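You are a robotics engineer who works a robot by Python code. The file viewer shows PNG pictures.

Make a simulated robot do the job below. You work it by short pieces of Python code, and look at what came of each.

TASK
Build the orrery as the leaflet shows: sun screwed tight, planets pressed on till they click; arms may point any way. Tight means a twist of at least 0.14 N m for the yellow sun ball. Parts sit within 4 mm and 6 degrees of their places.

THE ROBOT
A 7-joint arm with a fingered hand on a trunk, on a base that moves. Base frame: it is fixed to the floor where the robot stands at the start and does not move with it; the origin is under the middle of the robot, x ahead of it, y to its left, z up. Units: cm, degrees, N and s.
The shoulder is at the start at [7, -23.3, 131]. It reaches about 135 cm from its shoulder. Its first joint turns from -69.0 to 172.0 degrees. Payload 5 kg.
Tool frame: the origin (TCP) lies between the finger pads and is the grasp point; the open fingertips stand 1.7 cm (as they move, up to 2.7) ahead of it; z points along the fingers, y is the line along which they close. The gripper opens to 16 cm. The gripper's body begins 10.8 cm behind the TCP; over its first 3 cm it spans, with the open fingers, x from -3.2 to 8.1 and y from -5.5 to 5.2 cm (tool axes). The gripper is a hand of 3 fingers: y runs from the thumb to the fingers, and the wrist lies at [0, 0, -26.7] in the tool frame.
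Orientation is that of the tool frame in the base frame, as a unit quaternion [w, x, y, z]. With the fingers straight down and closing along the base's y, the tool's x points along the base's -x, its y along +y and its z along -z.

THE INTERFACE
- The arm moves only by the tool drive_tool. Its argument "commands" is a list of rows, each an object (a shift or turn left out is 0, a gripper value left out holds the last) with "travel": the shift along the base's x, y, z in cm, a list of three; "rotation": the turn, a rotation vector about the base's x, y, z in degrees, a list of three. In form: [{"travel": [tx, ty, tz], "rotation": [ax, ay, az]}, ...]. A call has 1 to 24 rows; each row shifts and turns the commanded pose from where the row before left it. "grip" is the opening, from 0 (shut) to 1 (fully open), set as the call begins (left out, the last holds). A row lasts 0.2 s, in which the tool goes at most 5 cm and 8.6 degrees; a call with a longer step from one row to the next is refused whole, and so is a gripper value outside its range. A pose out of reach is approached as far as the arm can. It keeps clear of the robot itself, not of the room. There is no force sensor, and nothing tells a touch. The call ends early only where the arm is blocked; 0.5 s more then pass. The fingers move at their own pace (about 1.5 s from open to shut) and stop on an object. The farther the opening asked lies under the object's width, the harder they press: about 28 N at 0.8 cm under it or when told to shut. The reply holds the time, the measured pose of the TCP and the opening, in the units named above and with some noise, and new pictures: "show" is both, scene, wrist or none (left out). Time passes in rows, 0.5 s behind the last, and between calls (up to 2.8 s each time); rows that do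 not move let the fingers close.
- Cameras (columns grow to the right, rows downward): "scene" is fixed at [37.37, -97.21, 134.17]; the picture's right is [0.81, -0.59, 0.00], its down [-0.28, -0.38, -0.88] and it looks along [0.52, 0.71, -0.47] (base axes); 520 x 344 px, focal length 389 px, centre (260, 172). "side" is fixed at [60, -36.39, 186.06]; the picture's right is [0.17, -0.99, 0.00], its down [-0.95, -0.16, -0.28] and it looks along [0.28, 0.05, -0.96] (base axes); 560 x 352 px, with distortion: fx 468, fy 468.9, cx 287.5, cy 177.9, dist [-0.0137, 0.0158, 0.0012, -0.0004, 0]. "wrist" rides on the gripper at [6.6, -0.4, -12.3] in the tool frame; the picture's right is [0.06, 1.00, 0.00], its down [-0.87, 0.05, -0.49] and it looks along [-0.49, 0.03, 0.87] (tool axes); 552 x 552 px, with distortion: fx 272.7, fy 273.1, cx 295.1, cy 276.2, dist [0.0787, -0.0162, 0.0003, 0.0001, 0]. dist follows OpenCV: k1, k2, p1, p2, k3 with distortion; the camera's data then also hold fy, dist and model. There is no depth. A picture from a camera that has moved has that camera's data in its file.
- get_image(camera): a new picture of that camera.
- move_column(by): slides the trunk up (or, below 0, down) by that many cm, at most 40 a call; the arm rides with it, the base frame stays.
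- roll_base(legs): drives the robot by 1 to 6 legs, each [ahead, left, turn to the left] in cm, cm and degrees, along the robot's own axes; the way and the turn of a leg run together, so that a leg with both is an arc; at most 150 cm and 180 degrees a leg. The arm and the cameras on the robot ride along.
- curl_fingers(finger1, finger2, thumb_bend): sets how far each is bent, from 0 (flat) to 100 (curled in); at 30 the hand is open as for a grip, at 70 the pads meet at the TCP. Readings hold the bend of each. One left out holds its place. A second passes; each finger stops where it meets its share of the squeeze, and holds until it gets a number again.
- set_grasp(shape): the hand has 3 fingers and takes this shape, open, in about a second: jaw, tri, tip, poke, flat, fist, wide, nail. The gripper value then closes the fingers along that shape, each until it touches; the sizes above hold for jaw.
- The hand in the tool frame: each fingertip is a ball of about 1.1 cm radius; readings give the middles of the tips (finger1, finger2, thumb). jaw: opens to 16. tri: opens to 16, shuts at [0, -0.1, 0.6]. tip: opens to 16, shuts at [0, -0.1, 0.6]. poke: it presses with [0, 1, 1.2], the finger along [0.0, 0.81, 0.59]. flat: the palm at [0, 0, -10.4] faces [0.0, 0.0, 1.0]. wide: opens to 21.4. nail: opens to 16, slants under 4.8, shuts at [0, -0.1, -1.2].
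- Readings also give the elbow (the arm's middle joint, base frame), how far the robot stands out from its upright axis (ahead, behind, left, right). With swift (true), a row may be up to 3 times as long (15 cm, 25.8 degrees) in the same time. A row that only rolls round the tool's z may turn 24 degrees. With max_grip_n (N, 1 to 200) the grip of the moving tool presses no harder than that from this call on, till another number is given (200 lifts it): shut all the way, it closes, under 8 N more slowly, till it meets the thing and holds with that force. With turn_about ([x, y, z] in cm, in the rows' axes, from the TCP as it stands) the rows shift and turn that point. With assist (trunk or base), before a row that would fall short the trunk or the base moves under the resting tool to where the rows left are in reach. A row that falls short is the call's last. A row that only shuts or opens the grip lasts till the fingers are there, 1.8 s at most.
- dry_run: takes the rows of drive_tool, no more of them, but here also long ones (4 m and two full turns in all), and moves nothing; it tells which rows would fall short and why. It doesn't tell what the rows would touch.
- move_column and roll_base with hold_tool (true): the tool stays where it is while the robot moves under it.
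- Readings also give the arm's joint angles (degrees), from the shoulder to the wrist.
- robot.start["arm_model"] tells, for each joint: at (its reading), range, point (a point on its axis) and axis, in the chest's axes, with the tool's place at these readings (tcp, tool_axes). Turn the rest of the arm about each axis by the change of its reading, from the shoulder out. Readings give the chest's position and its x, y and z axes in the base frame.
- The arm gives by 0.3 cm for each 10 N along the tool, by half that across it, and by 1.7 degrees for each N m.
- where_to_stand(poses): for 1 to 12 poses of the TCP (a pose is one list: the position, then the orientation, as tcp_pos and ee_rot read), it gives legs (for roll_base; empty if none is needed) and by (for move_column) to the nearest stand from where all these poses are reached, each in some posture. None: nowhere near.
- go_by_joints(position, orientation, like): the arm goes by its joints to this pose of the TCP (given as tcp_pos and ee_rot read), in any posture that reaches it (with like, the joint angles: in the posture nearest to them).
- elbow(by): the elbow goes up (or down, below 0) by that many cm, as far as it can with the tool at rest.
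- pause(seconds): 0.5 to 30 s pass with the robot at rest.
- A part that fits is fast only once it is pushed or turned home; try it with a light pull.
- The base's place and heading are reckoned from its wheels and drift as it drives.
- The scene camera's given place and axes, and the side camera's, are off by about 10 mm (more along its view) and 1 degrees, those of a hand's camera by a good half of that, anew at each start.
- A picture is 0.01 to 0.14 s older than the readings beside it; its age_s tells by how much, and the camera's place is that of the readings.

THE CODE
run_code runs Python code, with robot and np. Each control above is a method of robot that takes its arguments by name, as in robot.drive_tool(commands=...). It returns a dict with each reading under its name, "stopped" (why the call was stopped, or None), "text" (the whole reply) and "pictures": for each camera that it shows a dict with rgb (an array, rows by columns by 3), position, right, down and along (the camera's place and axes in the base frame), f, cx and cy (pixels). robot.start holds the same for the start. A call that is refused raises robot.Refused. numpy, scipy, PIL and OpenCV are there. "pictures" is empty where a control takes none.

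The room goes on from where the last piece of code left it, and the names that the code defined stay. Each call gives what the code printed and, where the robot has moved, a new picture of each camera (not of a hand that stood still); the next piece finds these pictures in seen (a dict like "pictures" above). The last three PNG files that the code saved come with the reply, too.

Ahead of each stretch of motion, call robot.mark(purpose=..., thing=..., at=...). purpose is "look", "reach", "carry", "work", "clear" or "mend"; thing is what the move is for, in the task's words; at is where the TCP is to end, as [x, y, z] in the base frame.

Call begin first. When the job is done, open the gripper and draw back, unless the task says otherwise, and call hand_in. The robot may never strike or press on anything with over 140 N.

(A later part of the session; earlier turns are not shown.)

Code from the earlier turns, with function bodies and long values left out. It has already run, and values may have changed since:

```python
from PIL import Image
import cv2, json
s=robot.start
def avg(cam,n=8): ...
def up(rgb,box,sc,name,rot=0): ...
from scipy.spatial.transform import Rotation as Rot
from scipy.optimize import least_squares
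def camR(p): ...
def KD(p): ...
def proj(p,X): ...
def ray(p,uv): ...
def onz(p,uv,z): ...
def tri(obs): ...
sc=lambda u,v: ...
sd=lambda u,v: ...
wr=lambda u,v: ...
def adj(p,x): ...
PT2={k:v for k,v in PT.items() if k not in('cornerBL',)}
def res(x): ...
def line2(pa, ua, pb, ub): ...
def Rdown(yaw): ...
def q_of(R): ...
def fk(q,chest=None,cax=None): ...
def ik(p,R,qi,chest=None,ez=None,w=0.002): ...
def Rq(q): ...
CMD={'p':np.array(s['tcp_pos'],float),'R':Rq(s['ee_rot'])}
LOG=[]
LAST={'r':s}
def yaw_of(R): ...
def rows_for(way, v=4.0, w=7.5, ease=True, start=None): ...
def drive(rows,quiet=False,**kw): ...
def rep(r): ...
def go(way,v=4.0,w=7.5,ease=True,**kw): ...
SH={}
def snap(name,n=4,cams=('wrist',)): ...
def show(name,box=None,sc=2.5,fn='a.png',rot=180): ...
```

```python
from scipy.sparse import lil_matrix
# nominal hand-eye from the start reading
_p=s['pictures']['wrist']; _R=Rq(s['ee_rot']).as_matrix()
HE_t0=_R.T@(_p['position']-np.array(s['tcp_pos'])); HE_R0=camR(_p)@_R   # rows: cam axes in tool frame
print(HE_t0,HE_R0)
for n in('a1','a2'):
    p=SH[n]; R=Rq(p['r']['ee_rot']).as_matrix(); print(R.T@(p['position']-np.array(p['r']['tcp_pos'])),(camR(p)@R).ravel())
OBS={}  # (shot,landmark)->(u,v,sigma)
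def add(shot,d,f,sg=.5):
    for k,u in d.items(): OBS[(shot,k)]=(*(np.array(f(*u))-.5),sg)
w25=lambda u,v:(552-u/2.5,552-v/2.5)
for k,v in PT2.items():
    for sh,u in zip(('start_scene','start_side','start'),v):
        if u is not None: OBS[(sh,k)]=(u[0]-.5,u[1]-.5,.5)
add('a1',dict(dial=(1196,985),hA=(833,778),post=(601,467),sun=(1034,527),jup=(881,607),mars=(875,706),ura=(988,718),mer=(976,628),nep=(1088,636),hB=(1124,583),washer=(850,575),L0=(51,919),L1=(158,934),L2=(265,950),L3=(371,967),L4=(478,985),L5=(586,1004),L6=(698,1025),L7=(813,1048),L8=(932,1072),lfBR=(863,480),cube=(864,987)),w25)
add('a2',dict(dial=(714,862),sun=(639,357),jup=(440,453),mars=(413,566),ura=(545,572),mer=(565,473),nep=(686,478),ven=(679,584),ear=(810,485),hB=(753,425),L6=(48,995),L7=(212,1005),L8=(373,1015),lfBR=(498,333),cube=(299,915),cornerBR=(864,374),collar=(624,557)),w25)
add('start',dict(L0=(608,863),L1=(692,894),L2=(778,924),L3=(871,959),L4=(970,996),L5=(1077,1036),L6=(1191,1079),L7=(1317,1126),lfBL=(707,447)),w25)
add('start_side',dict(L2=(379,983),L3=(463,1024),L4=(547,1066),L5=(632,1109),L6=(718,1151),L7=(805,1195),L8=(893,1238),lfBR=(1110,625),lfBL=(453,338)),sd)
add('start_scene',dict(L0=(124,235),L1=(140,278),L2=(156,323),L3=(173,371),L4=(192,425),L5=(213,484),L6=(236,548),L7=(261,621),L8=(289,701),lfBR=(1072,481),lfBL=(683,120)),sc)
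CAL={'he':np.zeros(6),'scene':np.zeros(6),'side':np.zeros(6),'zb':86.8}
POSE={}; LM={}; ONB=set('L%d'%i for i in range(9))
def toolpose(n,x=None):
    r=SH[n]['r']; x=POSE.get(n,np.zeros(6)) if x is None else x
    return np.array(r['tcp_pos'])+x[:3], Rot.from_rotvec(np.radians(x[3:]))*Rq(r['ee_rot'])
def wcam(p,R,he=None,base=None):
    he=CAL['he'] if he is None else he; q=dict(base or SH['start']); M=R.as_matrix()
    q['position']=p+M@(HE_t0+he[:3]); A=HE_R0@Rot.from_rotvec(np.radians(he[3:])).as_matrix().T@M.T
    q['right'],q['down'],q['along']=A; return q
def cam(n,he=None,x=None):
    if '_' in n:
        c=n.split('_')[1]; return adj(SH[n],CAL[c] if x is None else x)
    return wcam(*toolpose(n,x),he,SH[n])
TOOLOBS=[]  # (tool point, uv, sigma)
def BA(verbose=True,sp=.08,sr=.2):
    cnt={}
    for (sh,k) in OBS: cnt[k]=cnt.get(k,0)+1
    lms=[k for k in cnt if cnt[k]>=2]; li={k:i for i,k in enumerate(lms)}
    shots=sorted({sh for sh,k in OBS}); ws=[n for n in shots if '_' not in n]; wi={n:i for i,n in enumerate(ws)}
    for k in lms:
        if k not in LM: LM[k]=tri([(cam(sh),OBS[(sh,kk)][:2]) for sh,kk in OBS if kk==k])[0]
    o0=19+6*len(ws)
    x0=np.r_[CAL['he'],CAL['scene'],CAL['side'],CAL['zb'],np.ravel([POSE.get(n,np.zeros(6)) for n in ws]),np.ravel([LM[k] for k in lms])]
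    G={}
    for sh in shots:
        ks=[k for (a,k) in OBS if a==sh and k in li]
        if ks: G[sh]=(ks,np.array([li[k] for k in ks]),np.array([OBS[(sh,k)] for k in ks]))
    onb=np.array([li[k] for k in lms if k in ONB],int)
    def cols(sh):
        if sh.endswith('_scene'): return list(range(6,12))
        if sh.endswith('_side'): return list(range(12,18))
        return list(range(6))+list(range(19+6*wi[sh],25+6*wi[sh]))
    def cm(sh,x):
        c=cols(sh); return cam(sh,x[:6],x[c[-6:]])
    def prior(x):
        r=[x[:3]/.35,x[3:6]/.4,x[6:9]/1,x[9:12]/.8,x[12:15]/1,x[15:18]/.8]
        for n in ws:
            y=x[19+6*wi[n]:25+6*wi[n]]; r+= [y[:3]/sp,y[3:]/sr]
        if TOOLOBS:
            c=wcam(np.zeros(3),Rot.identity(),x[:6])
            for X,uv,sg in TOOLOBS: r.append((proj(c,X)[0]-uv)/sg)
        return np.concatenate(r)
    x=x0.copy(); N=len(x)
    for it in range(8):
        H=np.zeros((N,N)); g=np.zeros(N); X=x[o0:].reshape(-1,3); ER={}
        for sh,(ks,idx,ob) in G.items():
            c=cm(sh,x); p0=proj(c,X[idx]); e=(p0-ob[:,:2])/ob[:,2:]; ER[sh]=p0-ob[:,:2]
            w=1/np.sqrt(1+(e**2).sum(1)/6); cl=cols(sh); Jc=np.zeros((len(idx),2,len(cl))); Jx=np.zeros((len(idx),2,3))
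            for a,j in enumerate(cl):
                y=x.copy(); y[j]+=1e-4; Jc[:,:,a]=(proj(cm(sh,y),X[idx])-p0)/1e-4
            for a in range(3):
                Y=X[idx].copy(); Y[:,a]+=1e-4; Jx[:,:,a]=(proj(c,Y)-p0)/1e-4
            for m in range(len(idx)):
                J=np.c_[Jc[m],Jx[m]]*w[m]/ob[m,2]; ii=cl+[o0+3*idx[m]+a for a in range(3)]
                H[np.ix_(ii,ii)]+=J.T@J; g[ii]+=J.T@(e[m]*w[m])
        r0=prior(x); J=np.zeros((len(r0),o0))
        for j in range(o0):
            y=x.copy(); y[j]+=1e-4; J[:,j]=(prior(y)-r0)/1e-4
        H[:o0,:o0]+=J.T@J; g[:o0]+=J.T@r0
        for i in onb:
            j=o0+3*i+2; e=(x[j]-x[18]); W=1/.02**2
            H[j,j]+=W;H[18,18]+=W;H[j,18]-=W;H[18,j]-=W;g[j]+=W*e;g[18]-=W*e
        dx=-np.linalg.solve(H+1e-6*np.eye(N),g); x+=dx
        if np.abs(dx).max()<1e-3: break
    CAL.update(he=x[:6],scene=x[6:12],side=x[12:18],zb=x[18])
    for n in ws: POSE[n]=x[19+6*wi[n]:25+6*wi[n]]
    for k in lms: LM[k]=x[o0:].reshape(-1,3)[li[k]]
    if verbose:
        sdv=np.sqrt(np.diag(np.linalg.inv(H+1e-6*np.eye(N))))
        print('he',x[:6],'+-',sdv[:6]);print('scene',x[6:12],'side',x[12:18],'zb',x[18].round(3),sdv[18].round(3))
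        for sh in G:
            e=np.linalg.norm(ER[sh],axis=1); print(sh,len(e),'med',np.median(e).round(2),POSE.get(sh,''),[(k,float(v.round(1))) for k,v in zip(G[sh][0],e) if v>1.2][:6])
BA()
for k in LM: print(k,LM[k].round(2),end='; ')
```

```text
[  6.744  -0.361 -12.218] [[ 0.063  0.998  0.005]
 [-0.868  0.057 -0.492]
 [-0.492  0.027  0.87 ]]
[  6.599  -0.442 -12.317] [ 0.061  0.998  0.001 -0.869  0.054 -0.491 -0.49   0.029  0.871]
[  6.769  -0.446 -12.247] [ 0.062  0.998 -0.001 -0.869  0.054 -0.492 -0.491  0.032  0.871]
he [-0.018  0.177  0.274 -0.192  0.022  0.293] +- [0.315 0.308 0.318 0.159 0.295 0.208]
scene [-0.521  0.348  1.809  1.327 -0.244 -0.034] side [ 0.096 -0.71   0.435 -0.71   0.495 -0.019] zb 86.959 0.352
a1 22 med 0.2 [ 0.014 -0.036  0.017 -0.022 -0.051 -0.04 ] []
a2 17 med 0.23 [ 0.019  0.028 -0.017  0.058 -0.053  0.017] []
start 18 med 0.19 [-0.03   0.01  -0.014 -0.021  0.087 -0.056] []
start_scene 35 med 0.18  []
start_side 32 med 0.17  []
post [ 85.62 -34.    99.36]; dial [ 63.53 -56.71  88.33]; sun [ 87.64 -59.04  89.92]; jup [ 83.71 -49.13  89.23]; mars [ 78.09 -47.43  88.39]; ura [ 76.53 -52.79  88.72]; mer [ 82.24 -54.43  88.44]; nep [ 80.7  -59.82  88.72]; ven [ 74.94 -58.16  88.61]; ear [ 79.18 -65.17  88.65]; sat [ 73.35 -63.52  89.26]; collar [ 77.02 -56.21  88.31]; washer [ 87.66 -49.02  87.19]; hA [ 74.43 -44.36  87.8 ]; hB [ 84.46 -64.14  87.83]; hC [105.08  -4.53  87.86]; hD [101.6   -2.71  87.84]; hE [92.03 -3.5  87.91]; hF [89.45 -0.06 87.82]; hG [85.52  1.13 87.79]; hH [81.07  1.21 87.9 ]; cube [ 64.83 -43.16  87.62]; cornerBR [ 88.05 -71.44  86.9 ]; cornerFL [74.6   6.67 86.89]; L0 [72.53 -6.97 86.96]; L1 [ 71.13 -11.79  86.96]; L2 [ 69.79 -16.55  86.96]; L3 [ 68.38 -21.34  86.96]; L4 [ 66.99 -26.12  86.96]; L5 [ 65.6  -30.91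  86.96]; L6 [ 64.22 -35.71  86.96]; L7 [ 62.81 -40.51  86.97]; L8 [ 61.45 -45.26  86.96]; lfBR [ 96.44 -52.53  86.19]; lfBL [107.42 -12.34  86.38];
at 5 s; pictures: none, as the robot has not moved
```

```python
# tool pose from the picture's own camera data, through the nominal mount
HE_t0=np.array([6.62,-0.41,-12.27]); HE_R0=camR({'right':[.0626,.9981,.0006],'down':[-.8694,.0548,-.491],'along':[-.49,.0302,.8712]})
def tool_read(p):
    M=camR(p).T@HE_R0; return p['position']-M@HE_t0, Rot.from_matrix(M)
def toolpose(n,x=None):
    p,R=tool_read(SH[n]); x=POSE.get(n,np.zeros(6)) if x is None else x
    return p+x[:3], Rot.from_rotvec(np.radians(x[3:]))*R
POSE.clear(); BA(False)
def gray(n):
    p=SH[n]
    if 'g' not in p: p['g']=np.log(p['f32'].mean(2)+12).astype(np.float32)
    return p['g']
def samp(n,c,X,img=None):
    uv=proj(c,X.reshape(-1,3)).astype(np.float32).reshape(X.shape[0],X.shape[1],2)
    return cv2.remap(gray(n) if img is None else img,uv[...,0],uv[...,1],cv2.INTER_CUBIC,borderMode=cv2.BORDER_CONSTANT),uv
FEAT={}  # name->(ref shot, ref uv, normal, half size)
def basis(nr):
    e1=np.cross(nr,[0,1,0.]) ; e1/=np.linalg.norm(e1); return e1,np.cross(nr,e1)
def match(k,n,c=None,rad=.8,thr=.86,cref=None):
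    ref,uv0,nr,hs=FEAT[k]; c=c or cam(n); cr=cref or cam(ref); X=LM[k]
    d=ray(cr,uv0)[0]; X=cr['position']+d*((X-cr['position'])@nr)/(d@nr)
    if (X-c['position'])@c['along']<5: return None
    vd=(c['position']-X); D=np.linalg.norm(vd)
    if vd@nr/D<.35: return None
    e1,e2=basis(nr); st=hs/14; m=int(rad/st)+1
    g=np.arange(-14-m,15+m)*st; G=X+g[None,:,None]*e1+g[:,None,None]*e2
    h,w=gray(n).shape; u=proj(c,X)[0]
    if not(8<u[0]<w-8 and 8<u[1]<h-8): return None
    B,uvB=samp(n,c,G); A,uvA=samp(ref,cr,G)
    pa=np.linalg.norm(uvA[1:,1:]-uvA[:-1,:-1],axis=2).mean()/1.41; pb=np.linalg.norm(uvB[1:,1:]-uvB[:-1,:-1],axis=2).mean()/1.41
    sa=(1. if '_' not in ref else .6)/pa; sb=(1. if '_' not in n else .6)/pb
    if sa>sb+.1: B=cv2.GaussianBlur(B,(0,0),np.sqrt(sa*sa-sb*sb))
    elif sb>sa+.1: A=cv2.GaussianBlur(A,(0,0),np.sqrt(sb*sb-sa*sa))
    S=cv2.matchTemplate(B,A[m:-m,m:-m],cv2.TM_CCOEFF_NORMED); _,mx,_,(i,j)=cv2.minMaxLoc(S)
    if mx<thr or i in(0,2*m) or j in(0,2*m): return None
    Z=S[j-1:j+2,i-1:i+2].astype(float); gx=(Z[1,2]-Z[1,0])/2; gy=(Z[2,1]-Z[0,1])/2
    Hs=np.array([[Z[1,2]+Z[1,0]-2*Z[1,1],(Z[2,2]+Z[0,0]-Z[0,2]-Z[2,0])/4],[0,Z[2,1]+Z[0,1]-2*Z[1,1]]]); Hs[1,0]=Hs[0,1]
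    ev=np.linalg.eigvalsh(-Hs)
    if ev[0]<=0 or ev[0]/ev[1]<.08: return None
    o=-np.linalg.solve(Hs,[gx,gy])
    if np.abs(o).max()>1: return None
    return proj(c,X+e1*(i-m+o[0])*st+e2*(j-m+o[1])*st)[0],mx
def newfeat(ref,pre,X0,nr,inside,hs,nmax=60,md=9,onb=False,ql=.03):
    c=cam(ref); g=gray(ref); h,w=g.shape
    uu,vv=np.meshgrid(np.arange(w),np.arange(h)); d=ray(c,np.c_[uu.ravel(),vv.ravel()]); t=((X0-c['position'])@nr)/(d@nr); X=c['position']+d*t[:,None]
    mask=(inside(X)&(t>0)).reshape(h,w).astype(np.uint8); mask[:14]=0;mask[-14:]=0;mask[:,:14]=0;mask[:,-14:]=0
    if '_' not in ref and 'fm' in SH[ref]: mask[SH[ref]['fm']>0]=0
    pts=cv2.goodFeaturesToTrack(g,nmax,ql,md,mask=mask,blockSize=7)
    for i,u in enumerate(pts.reshape(-1,2)):
        k='%s%s.%d'%(pre,ref,i); FEAT[k]=(ref,u.astype(float),nr,hs); LM[k]=X.reshape(h,w,3)[int(u[1]),int(u[0])].copy(); OBS[(ref,k)]=(float(u[0]),float(u[1]),.2)
        if onb: ONB.add(k)
    return len(pts)
def fmask(n):
    f=cv2.GaussianBlur(SH[n]['f32'],(0,0),1.5); m=((f.max(2)<85)&(f.max(2)-f.min(2)<14)).astype(np.uint8)
    m=cv2.morphologyEx(m,cv2.MORPH_OPEN,np.ones((31,31),np.uint8)); SH[n]['fm']=cv2.dilate(m,np.ones((29,29),np.uint8))
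def matchall(n,rad=.8,keys=None):
    c=cam(n); cr={}; cnt=0
    if '_' not in n and 'fm' not in SH[n]: fmask(n)
    for k in (keys or FEAT):
        ref=FEAT[k][0]
        if ref==n: continue
        if ref not in cr: cr[ref]=cam(ref)
        m=match(k,n,c,rad,cref=cr[ref]); OBS.pop((n,k),None)
        if m is not None and not('fm' in SH[n] and SH[n]['fm'][int(np.clip(m[0][1],0,551)),int(np.clip(m[0][0],0,551))]): OBS[(n,k)]=(*m[0],.2 if m[1]>.95 else .35); cnt+=1
    return cnt
for n in('start','a1','a2'): fmask(n)
lx=LM['lfBR']-LM['lfBL']; lx/=np.linalg.norm(lx); ly=np.array([120.68-107.48,-16.91+12.24,112.43-86.18]); ly-=lx*(ly@lx); ly/=np.linalg.norm(ly); ln=np.cross(lx,ly)
inleaf=lambda X:((X-LM['lfBL'])@lx>1)&((X-LM['lfBL'])@lx<41)&((X-LM['lfBL'])@ly>2)&((X-LM['lfBL'])@ly<29)
gv=LM['L0']-LM['L8']; gv/=np.linalg.norm(gv); V=np.array([gv[0],gv[1],0]); U=np.array([gv[1],-gv[0],0]); print(U,V,ln)
inleg=lambda X:(np.abs((X-LM['L4'])@U+.4)<1.1)&(np.abs((X-LM['L4'])@V)<21.5)
Z=np.array([0,0,1.])
print(newfeat('a1','f',LM['lfBL'],ln,inleaf,1.8,70,11), newfeat('a1','g',LM['L4'],Z,inleg,.9,35,10,True), newfeat('a2','g',LM['L4'],Z,inleg,.8,12,10,True))
print(newfeat('a2','d',np.array([0,0,CAL['zb']+.2]),Z,lambda X:np.abs(np.linalg.norm((X-LM['dial'])[:,:2],axis=1)-4)<.6,.8,14,14))
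for it in range(2):
    print([(n,matchall(n)) for n in('start','a1','a2','start_side','start_scene')])
    BA(it==1)
for n in('start','a1','a2'):
    p,R=toolpose(n); print(n,p,'cmd',SH[n]['cmd']['p'],'read',SH[n]['r']['tcp_pos'],np.degrees((R*SH[n]['cmd']['R'].inv()).as_rotvec()))
print({k:LM[k].round(2).tolist() for k in('post','dial','washer','hA','hD')})
```

```text
[ 0.96  -0.279  0.   ] [0.279 0.96  0.   ] [-0.852  0.232  0.47 ]
70 35 12
12
[('start', 79), ('a1', 24), ('a2', 14), ('start_side', 98), ('start_scene', 85)]
[('start', 79), ('a1', 24), ('a2', 14), ('start_side', 97), ('start_scene', 82)]
he [-0.03   0.169  0.304  0.045  0.088  0.353] +- [0.309 0.302 0.315 0.126 0.254 0.195]
scene [-0.447  0.401  2.148  1.214  0.058 -0.169] side [ 0.266 -0.693  0.312 -0.765  0.601 -0.149] zb 87.018 0.34
a1 145 med 0.04 [-0.005  0.004 -0.013 -0.056  0.09   0.028] []
a2 55 med 0.04 [ 0.03  -0.007  0.027 -0.014 -0.072 -0.013] [('ga1.27', 2.7)]
start 97 med 0.06 [-0.025  0.005 -0.029  0.044  0.007 -0.109] []
start_scene 117 med 0.11  []
start_side 129 med 0.09  []
start [ 68.765  -9.345 114.141] cmd [ 68.89  -9.35 114.21] read [68.89, -9.35, 114.21] [-0.186 -0.107 -0.109]
a1 [ 69.052 -33.942 108.856] cmd [ 69. -34. 109.] read [69.04, -33.89, 108.82] [-0.09   0.192 -0.164]
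a2 [ 64.329 -54.528  99.159] cmd [ 64.5 -54.5  99. ] read [64.44, -54.54, 99.15] [-0.398 -0.187  0.149]
{'post': [85.62, -34.13, 99.32], 'dial': [63.45, -56.79, 88.42], 'washer': [87.6, -49.15, 87.14], 'hA': [74.36, -44.48, 87.88], 'hD': [101.65, -2.92, 87.71]}
at 5 s; pictures: none, as the robot has not moved
```

```python
from PIL import ImageDraw
def sph_outline(c,X,r,n=60):
    d=X-c['position']; D=np.linalg.norm(d); d=d/D; e1=np.cross(d,[.3,.5,.8]); e1/=np.linalg.norm(e1); e2=np.cross(d,e1)
    a=np.linspace(0,2*np.pi,n); return X-d*r*r/D+r*np.sqrt(1-r*r/D/D)*(np.cos(a)[:,None]*e1+np.sin(a)[:,None]*e2)
def circ(X,r,n=60):
    a=np.linspace(0,2*np.pi,n); return np.array(X)+r*np.c_[np.cos(a),np.sin(a),0*a]
def view(n,ctr=None,half=60,sc=8,curves=(),pts=(),fn='a.png',c=None,gamma=1.,rot=None,ret=False,box=None):
    c=c or cam(n); f=SH[n]['f32']
    if box is None:
        u=np.array(ctr,float) if len(ctr)==2 else proj(c,ctr)[0]; x0,y0=int(u[0]-half),int(u[1]-half); box=(x0,y0,x0+2*half,y0+2*half)
    x0,y0,x1,y1=box
    W,H=int((x1-x0)*sc),int((y1-y0)*sc)
    M=np.array([[1/sc,0,x0+.5/sc-.5],[0,1/sc,y0+.5/sc-.5]])
    g=cv2.warpAffine(f,M,(W,H),flags=cv2.INTER_CUBIC|cv2.WARP_INVERSE_MAP)
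    im=Image.fromarray((np.clip(g/255,0,1)**gamma*255).astype(np.uint8)); dr=ImageDraw.Draw(im)
    tp=lambda X:((proj(c,X) if np.shape(X)[-1]==3 else np.atleast_2d(X))+.5-[x0,y0])*sc
    for i,cv in enumerate(curves):
        for q in tp(cv): dr.ellipse([q[0]-1,q[1]-1,q[0]+1,q[1]+1],fill=[(0,255,0),(255,0,255),(0,255,255),(255,0,0)][i%4])
    for X in pts:
        q=tp(X)[0]; dr.line([q[0]-6,q[1],q[0]+6,q[1]],fill=(255,0,0)); dr.line([q[0],q[1]-6,q[0],q[1]+6],fill=(255,0,0))
    for x in range((x0//10+1)*10,x1,10):
        xx=(x+.5-x0)*sc; dr.line([xx,0,xx,6],fill=(255,255,255))
        if sc>=4 or x%50==0: dr.text((xx-8,7),str(x),fill=(255,255,0))
    for y in range((y0//10+1)*10,y1,10):
        yy=(y+.5-y0)*sc; dr.line([0,yy,6,yy],fill=(255,255,255))
        if sc>=2 or y%50==0: dr.text((8,yy-5),str(y),fill=(255,255,0))
    if ret: return im
    im.save(fn)
def tile(ims,fn='a.png',cols=None):
    cols=cols or len(ims); w=max(i.width for i in ims); h=max(i.height for i in ims); T=Image.new('RGB',(w*cols,h*((len(ims)+cols-1)//cols)))
    for i,m in enumerate(ims): T.paste(m,(w*(i%cols),h*(i//cols)))
    T.save(fn)
def tcam(n=None): return wcam(np.zeros(3),Rot.identity())
ims=[]
for n in('a1','a2'):
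    c=tcam(); T=np.array(SH[n]['r']['fingertips'])
    for t in T: ims.append(view(n,t,40,6,[sph_outline(c,t,1.1)],[t],c=c,gamma=.6,ret=True))
tile(ims,'a.png',3)
```

```text
at 5 s; pictures: a.png
```

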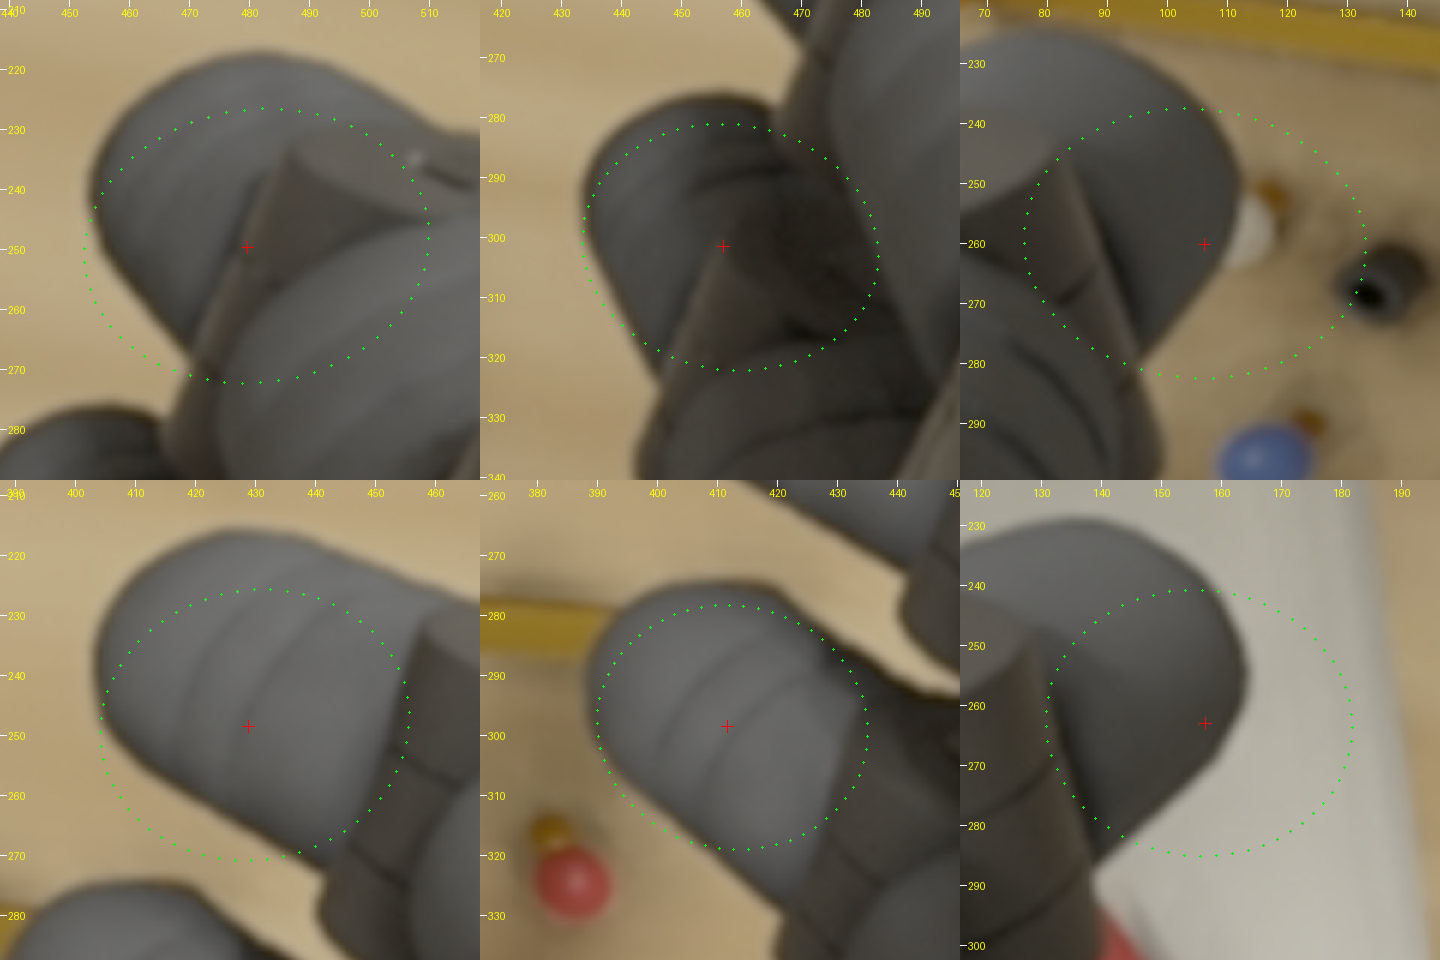

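```python
from scipy.ndimage import map_coordinates, gaussian_filter1d
def edge_along(f,p0,p1,chan=None,sign=0):
    p0=np.array(p0,float);p1=np.array(p1,float); L=np.linalg.norm(p1-p0); n=int(L*5)+1; t=np.linspace(0,1,n)
    P_=p0+t[:,None]*(p1-p0); v=np.stack([map_coordinates(f[...,i],[P_[:,1],P_[:,0]],order=1,mode='nearest') for i in range(f.shape[2])],1)
    if chan is not None: v=v@np.array(chan,float).reshape(3,-1)
    d=gaussian_filter1d(v,3,axis=0,order=1,mode='nearest'); m=np.linalg.norm(d,axis=1) if sign==0 else sign*d[:,0]
    i=int(np.argmax(m))
    if i<2 or i>n-3: return None
    o=(m[i-1]-m[i+1])/(2*(m[i-1]-2*m[i]+m[i+1])); return p0+(i+o)/(n-1)*(p1-p0), m[i]*5
arcs=[('a1',0,(480,242),170,295),('a1',1,(457,296),170,280),('a1',2,(84,249),260,345),('a2',0,(429,239),150,270),('a2',1,(411,294),150,270),('a2',2,(139,252),265,390)]
FE=[]
for n,i,c0,a0,a1 in arcs:
    E=[]
    for a in np.radians(np.arange(a0,a1,6)):
        d=np.array([np.cos(a),np.sin(a)]); e=edge_along(SH[n]['f32'],c0+d*16,c0+d*33)
        if e: E.append(e[0])
    FE.append((n,i,np.array(E)))
TT={'a1':np.array([[1.5,9.03,.6],[-1.5,9.03,.6],[0,-9.21,.52]]),'a2':np.array([[1.5,6.6,.61],[-1.5,6.6,.61],[0,-6.77,.48]])}
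def fres(x):
    he=np.r_[x[:3],CAL['he'][3:]]; c=wcam(np.zeros(3),Rot.identity(),he); r=[]
    for n,i,E in FE:
        d=ray(c,E); v=TT[n][i]-c['position']; r+=list(np.linalg.norm(np.cross(d,v),axis=1)-x[3+(i==2)])
    return np.array(r)
o=least_squares(fres,[0,0,0,1.1,1.1],loss='soft_l1',f_scale=.03); print(o.x,np.std(o.fun))
c=wcam(np.zeros(3),Rot.identity(),np.r_[o.x[:3],CAL['he'][3:]])
tile([view(n,E.mean(0),40,6,[sph_outline(c,TT[n][i],o.x[3+(i==2)]),E],c=c,gamma=.6,ret=True) for n,i,E in FE],'a.png',3)
```

```text
[-0.747  0.765  0.854  0.997  1.155] 0.026278153125963377
at 5 s; pictures: a.png
```

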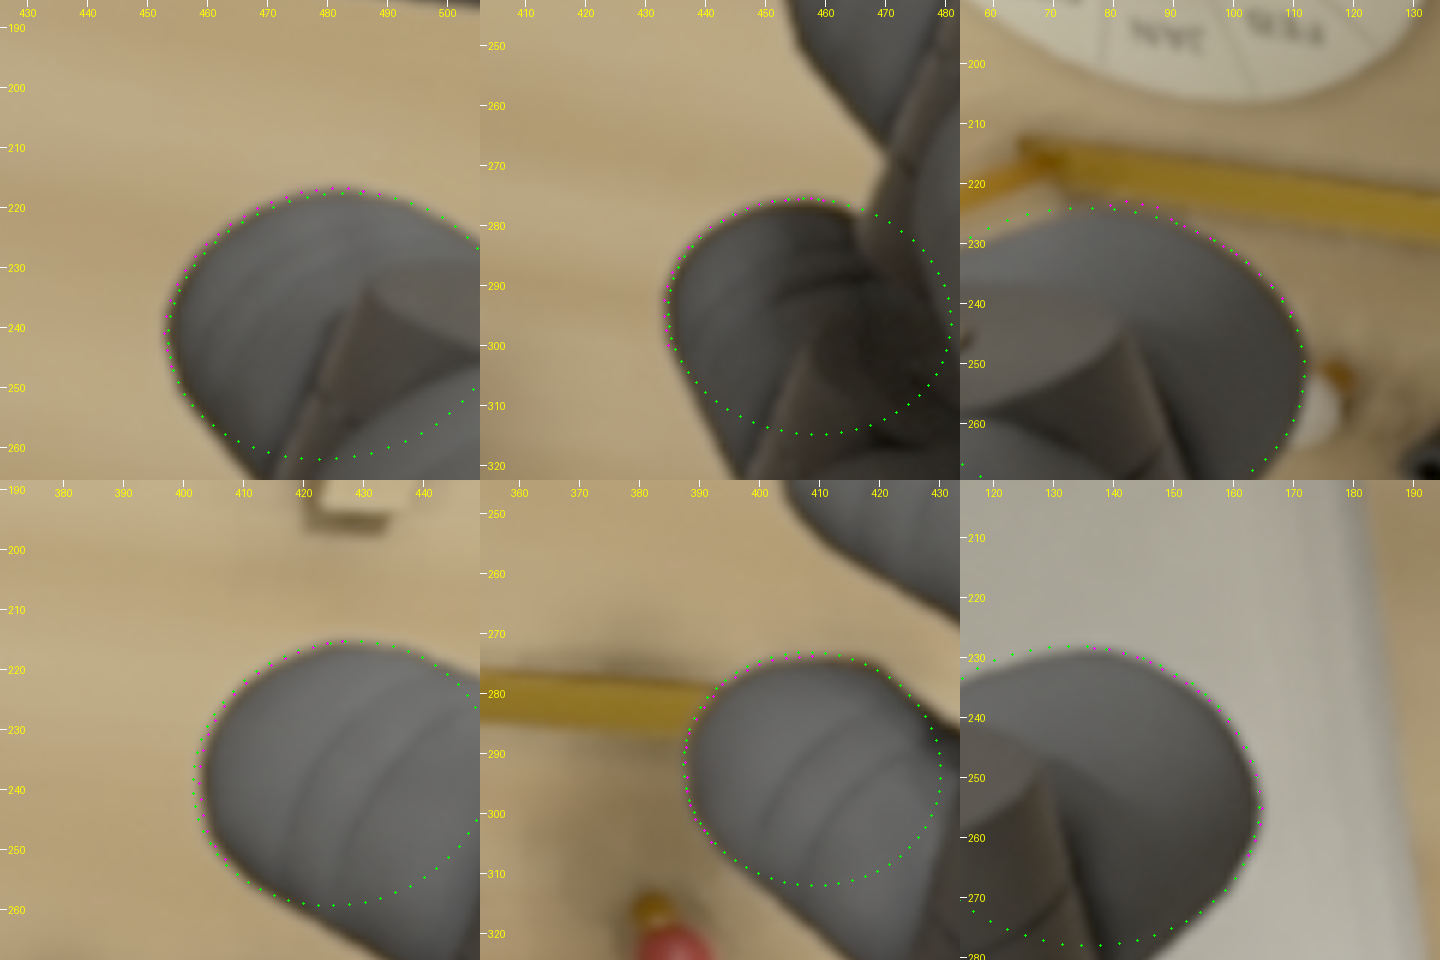

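```python
TOOLOBS.clear()
for n,i,E in FE: TOOLOBS.append((TT[n][i],proj(c,TT[n][i])[0],1.0))
BA()
def tipsW(n,T=None):
    p,R=toolpose(n); return p+R.apply(np.array(SH[n]['r']['fingertips']) if T is None else T)
ims=[]
for n,cn in(('start','scene'),('a1','scene'),('a2','scene'),('a2','side')):
    T=tipsW(n); c_=cam(n+'_'+cn)
    ims.append(view(n+'_'+cn,T.mean(0),40,9,[sph_outline(c_,t,r_,24) for t,r_ in zip(T,(1.0,1.0,1.15))],gamma=.6,ret=True))
tile(ims,'a.png',2)
```

```text
he [-0.709  0.752  0.863  0.037 -0.074  0.3  ] +- [0.054 0.046 0.039 0.12  0.235 0.12 ]
scene [ 0.231  0.57   1.655  1.166 -0.101 -0.094] side [ 0.808 -0.198  0.049 -0.805  0.426 -0.075] zb 86.326 0.102
a1 145 med 0.04 [-0.019  0.021  0.001 -0.078  0.086  0.051] []
a2 55 med 0.04 [ 0.013 -0.018  0.002 -0.039 -0.07   0.005] [('ga1.27', 2.7)]
start 97 med 0.06 [ 0.    -0.005 -0.014 -0.006  0.004 -0.083] []
start_scene 117 med 0.11  []
start_side 129 med 0.08  []
at 5 s; pictures: a.png
```

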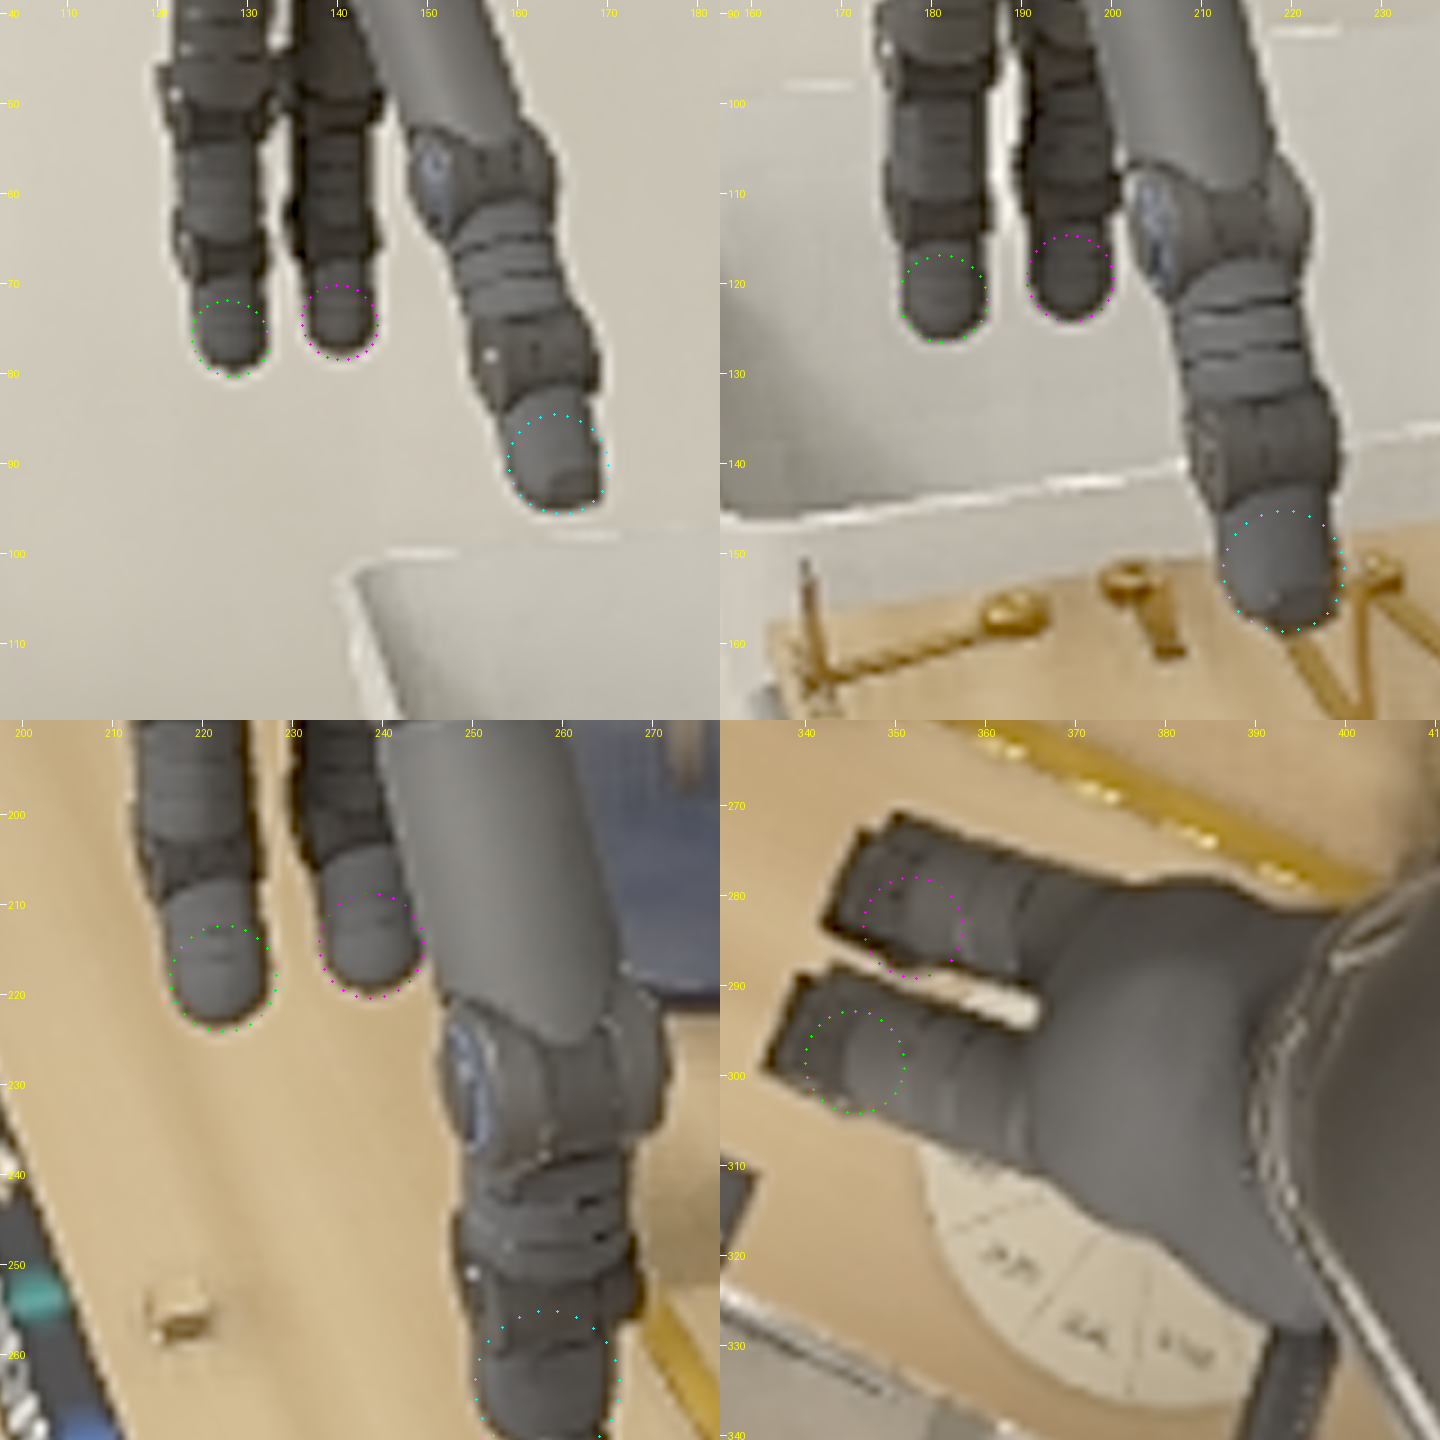

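```python
for k in LM:
    if '.' not in k and k[0]!='L': print(k,LM[k].round(2),round(LM[k][2]-CAL['zb'],2),end='; ')
zb=CAL['zb']; D=LM['dial']; Pp=LM['post']
cv=[circ(D,1.25),circ(D,.42,20),circ([D[0],D[1],zb+.2],5.5,90),circ([D[0],D[1],zb+.2],1.25)]
tile([view('a2',D,75,4.7,cv,ret=True),view('a1',D,70,5,cv,ret=True),view('a2',D,25,14,cv,ret=True),view('start_scene',D,35,10,cv,ret=True)],'a.png',2)
cv=[circ(Pp,.35,20),circ([Pp[0],Pp[1],zb+1.3],8,90),circ([Pp[0],Pp[1],zb+1.3],.4,20),circ([Pp[0],Pp[1],zb],8,90)]
tile([view('a1',Pp-[0,0,9],70,5,cv,ret=True),view('a1',Pp-[0,0,1],20,17.5,cv,ret=True),view('start_scene',Pp-[0,0,8],44,8,cv,ret=True),view('start_side',Pp-[0,0,10],44,8,cv,ret=True)],'b.png',2)
view('a2',box=(200,255,410,440),sc=7,fn='c.png',gamma=.8)
```

```text
post [ 86.54 -33.65  98.75] 12.42; dial [ 64.34 -56.45  87.75] 1.42; sun [ 88.56 -58.8   89.3 ] 2.98; jup [ 84.61 -48.86  88.61] 2.28; mars [ 78.94 -47.16  87.82] 1.49; ura [ 77.4  -52.53  88.1 ] 1.77; mer [ 83.14 -54.17  87.81] 1.49; nep [ 81.58 -59.58  88.1 ] 1.77; ven [ 75.79 -57.91  88.  ] 1.68; ear [ 80.05 -64.96  88.04] 1.72; sat [ 74.21 -63.27  88.66] 2.33; collar [ 77.89 -55.96  87.69] 1.36; washer [ 88.58 -48.74  86.53] 0.2; hA [ 75.28 -44.07  87.23] 0.9; hB [ 85.37 -63.93  87.21] 0.88; hC [106.12  -4.11  87.13] 0.81; hD [102.64  -2.28  87.1 ] 0.78; hE [93.01 -3.07 87.16] 0.84; hF [90.42  0.39 87.06] 0.74; hG [86.47  1.59 87.03] 0.71; hH [82.    1.67 87.14] 0.82; cube [ 65.65 -42.85  87.01] 0.68; cornerBR [ 88.96 -71.27  86.28] -0.04; cornerFL [75.48  7.12 86.15] -0.17; lfBR [ 97.4  -52.28  85.55] -0.78; lfBL [108.45 -11.97  85.7 ] -0.63;
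at 5 s; pictures: a.png, b.png, c.png
```

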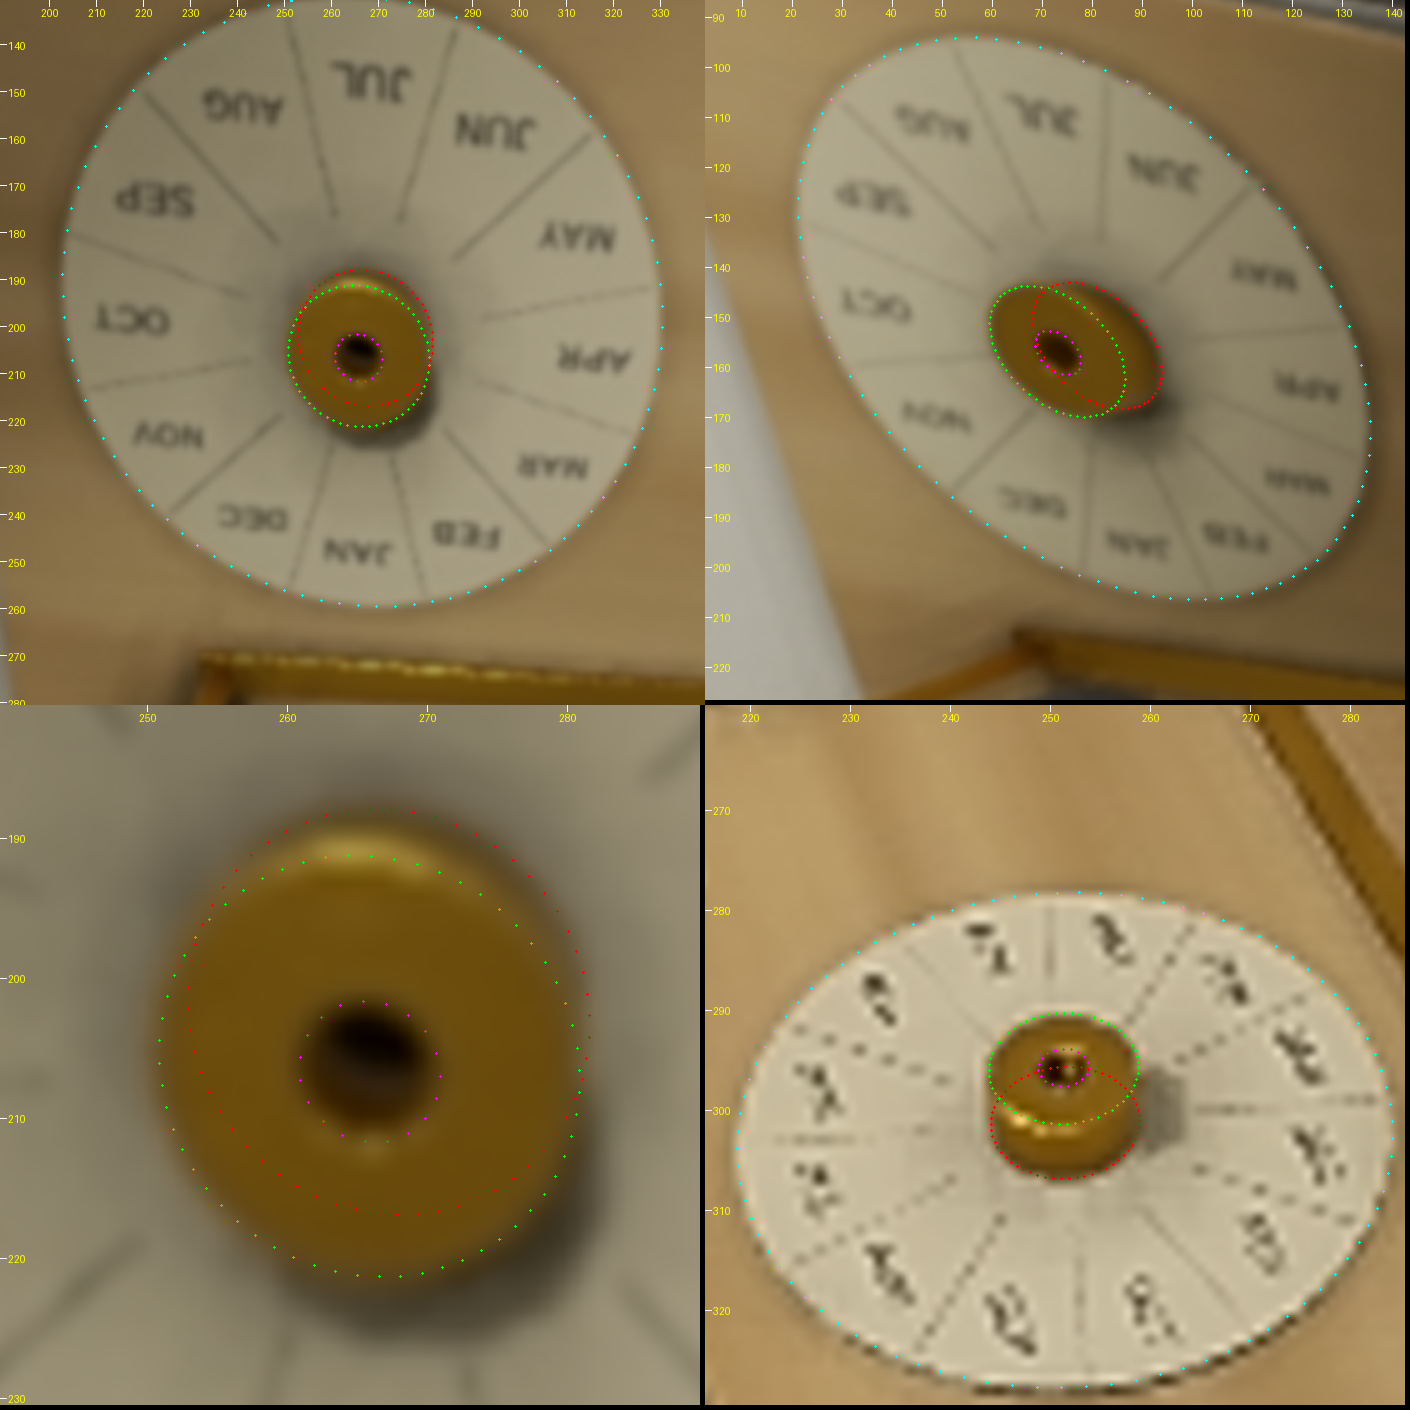

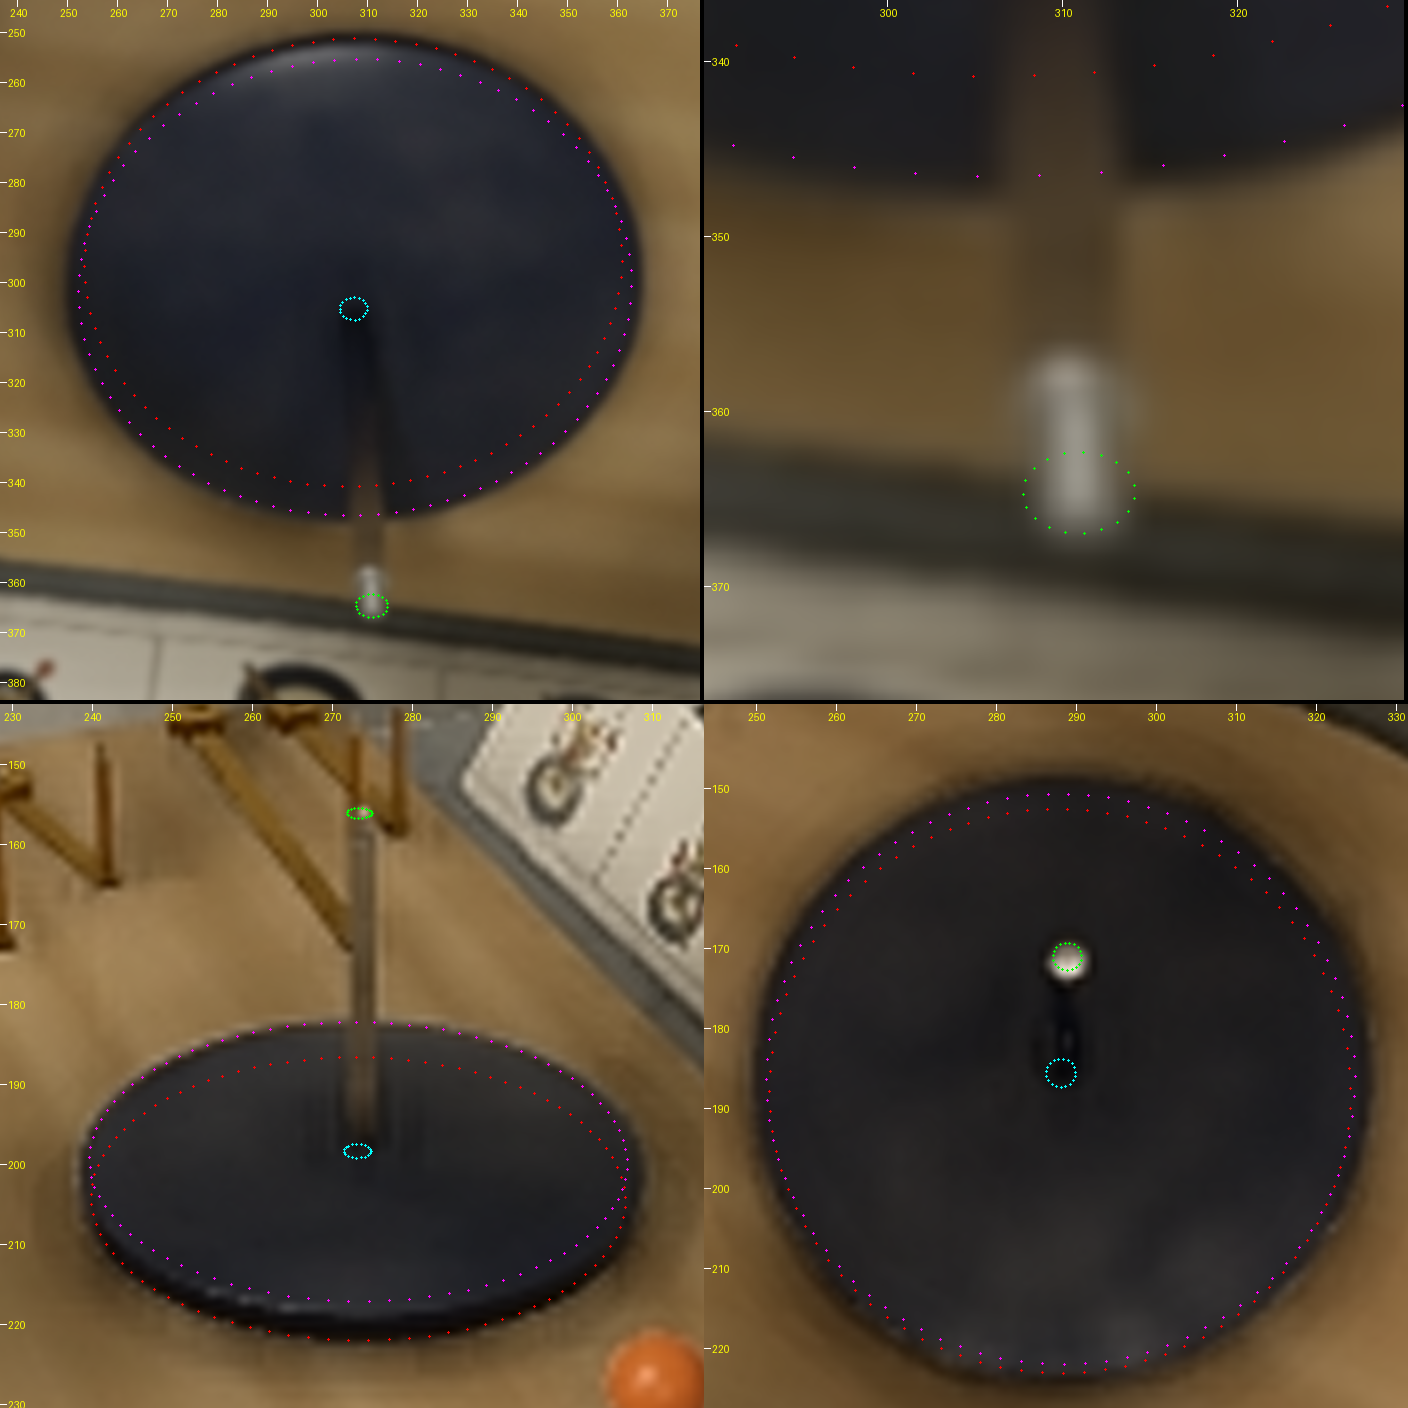

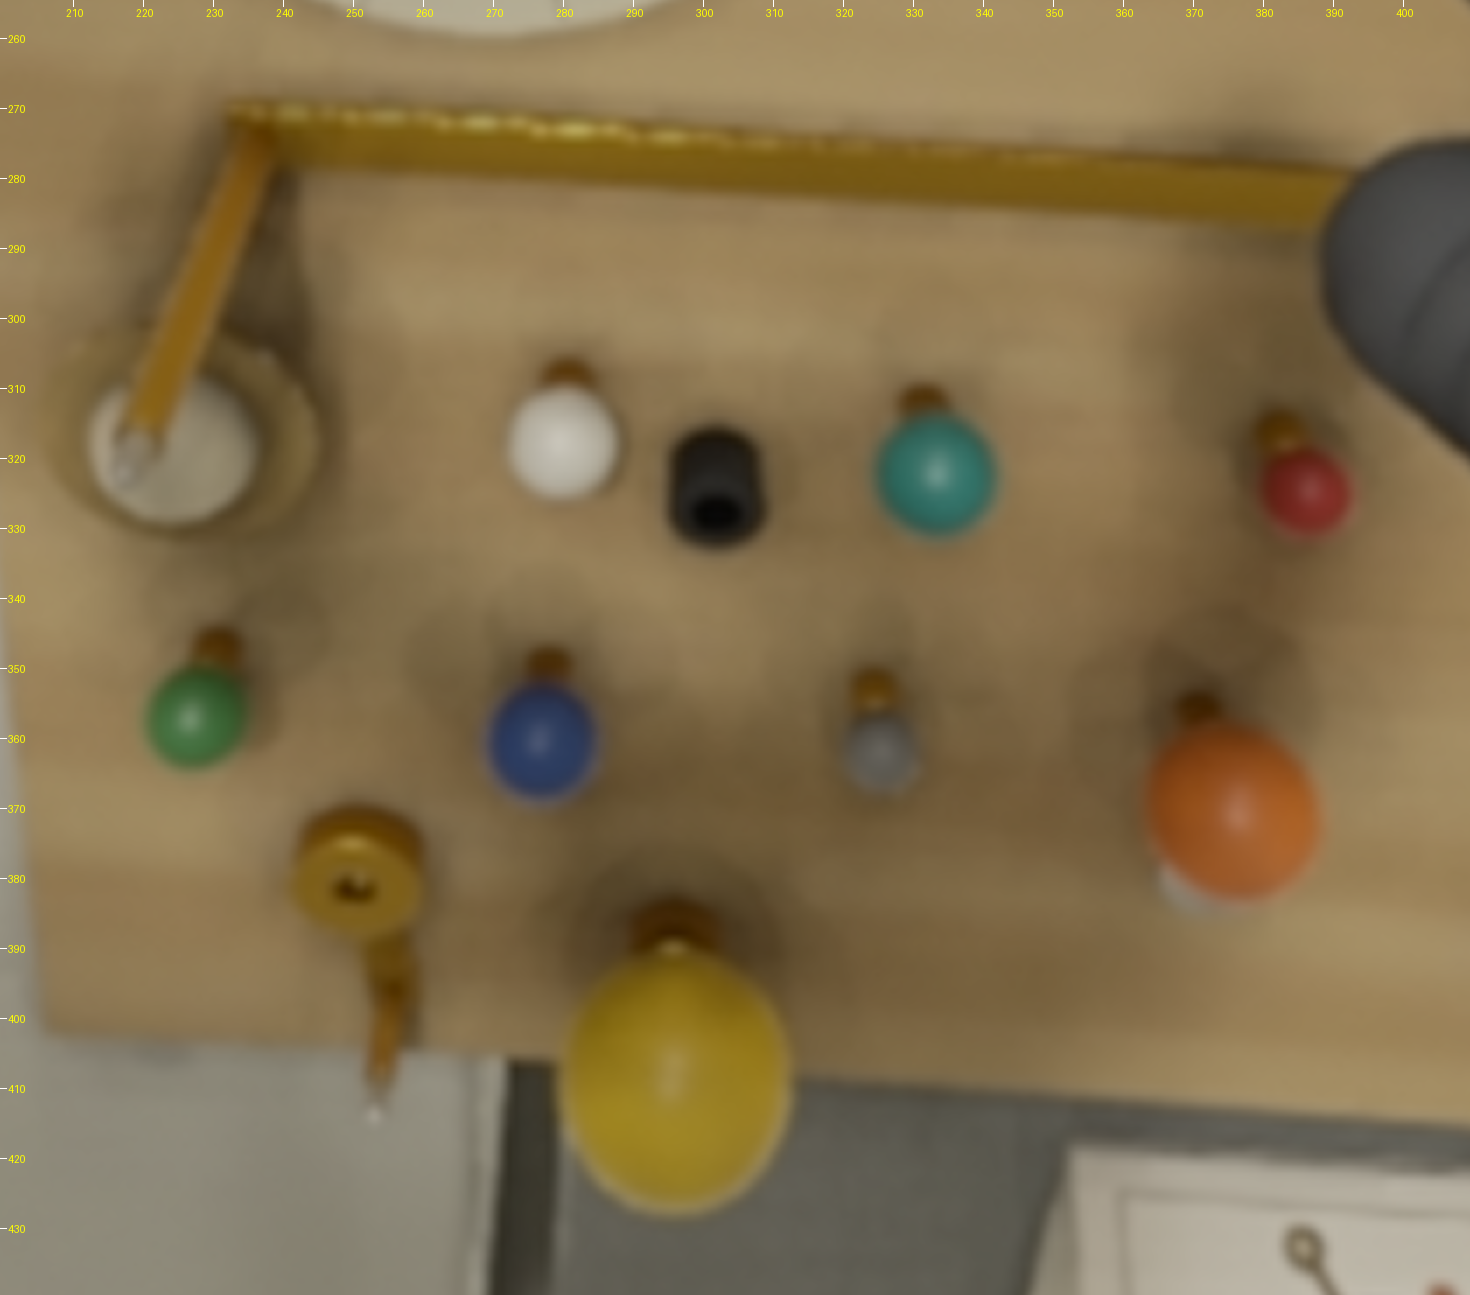

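```python
def tcp_for(X,R,off=(0,.28,0)):
    o=R.apply(np.array(off,float)); return np.array([X[0]-o[0],X[1]-o[1],X[2]])
R=Rdown(-15); g=tcp_for([D[0],D[1],zb+2.0],R)
rows=rows_for([(g+[0,0,2.5],R)],v=2.5)+rows_for([(g,R)],v=1.0,start=(g+[0,0,2.5],R))
r=drive(rows,grip=0.22)
snap('a3',4,('wrist','scene'))
def loc(n,ba=True,verbose=False):
    c1=matchall(n,rad=.8)
    if ba and c1>5: BA(verbose)
    p,R=toolpose(n); print(n,'feats',c1,'tool',p.round(2),'-cmd',(p-SH[n]['cmd']['p']).round(2),'rot-cmd',np.degrees((R*SH[n]['cmd']['R'].inv()).as_rotvec()).round(2),'corr',POSE.get(n,np.zeros(6)).round(2))
loc('a3')
D=LM['dial']; p,R_=toolpose('a3'); print('hub in tool',R_.inv().apply(D-p))
tile([view('a3',D,70,5,[circ(D,1.25),circ(D,.42,20)],gamma=.7,ret=True),view('a3_scene',D,35,10,[circ(D,1.25)],gamma=.6,ret=True)])
```

```text
t 7.1 cmd [ 64.26 -56.72  88.33] tcp [64.11, -56.48, 88.36] err [-0.15  0.24  0.03] rot err [-0.47 -0.05  0.18] yaw -14.8 grip 3.56 jaw
   q [116.5, 69.3, -132.3, 107.9, -71.1, 2.7, 50.6] tips [[1.49, 2.61, 0.62], [-1.56, 2.77, 0.56], [-0.02, -2.9, 0.43]] bend [62.0, 62.0, 61.0] chest [0.46, -0.79, 130.89]
a3 feats 5 tool [ 64.1  -56.49  88.55] -cmd [-0.17  0.22  0.23] rot-cmd [-0.28 -0.06  0.12] corr [0. 0. 0. 0. 0. 0.]
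hub in tool [-0.217  0.112  0.805]
at 7 s; pictures: scene, wrist, side, a.png
```

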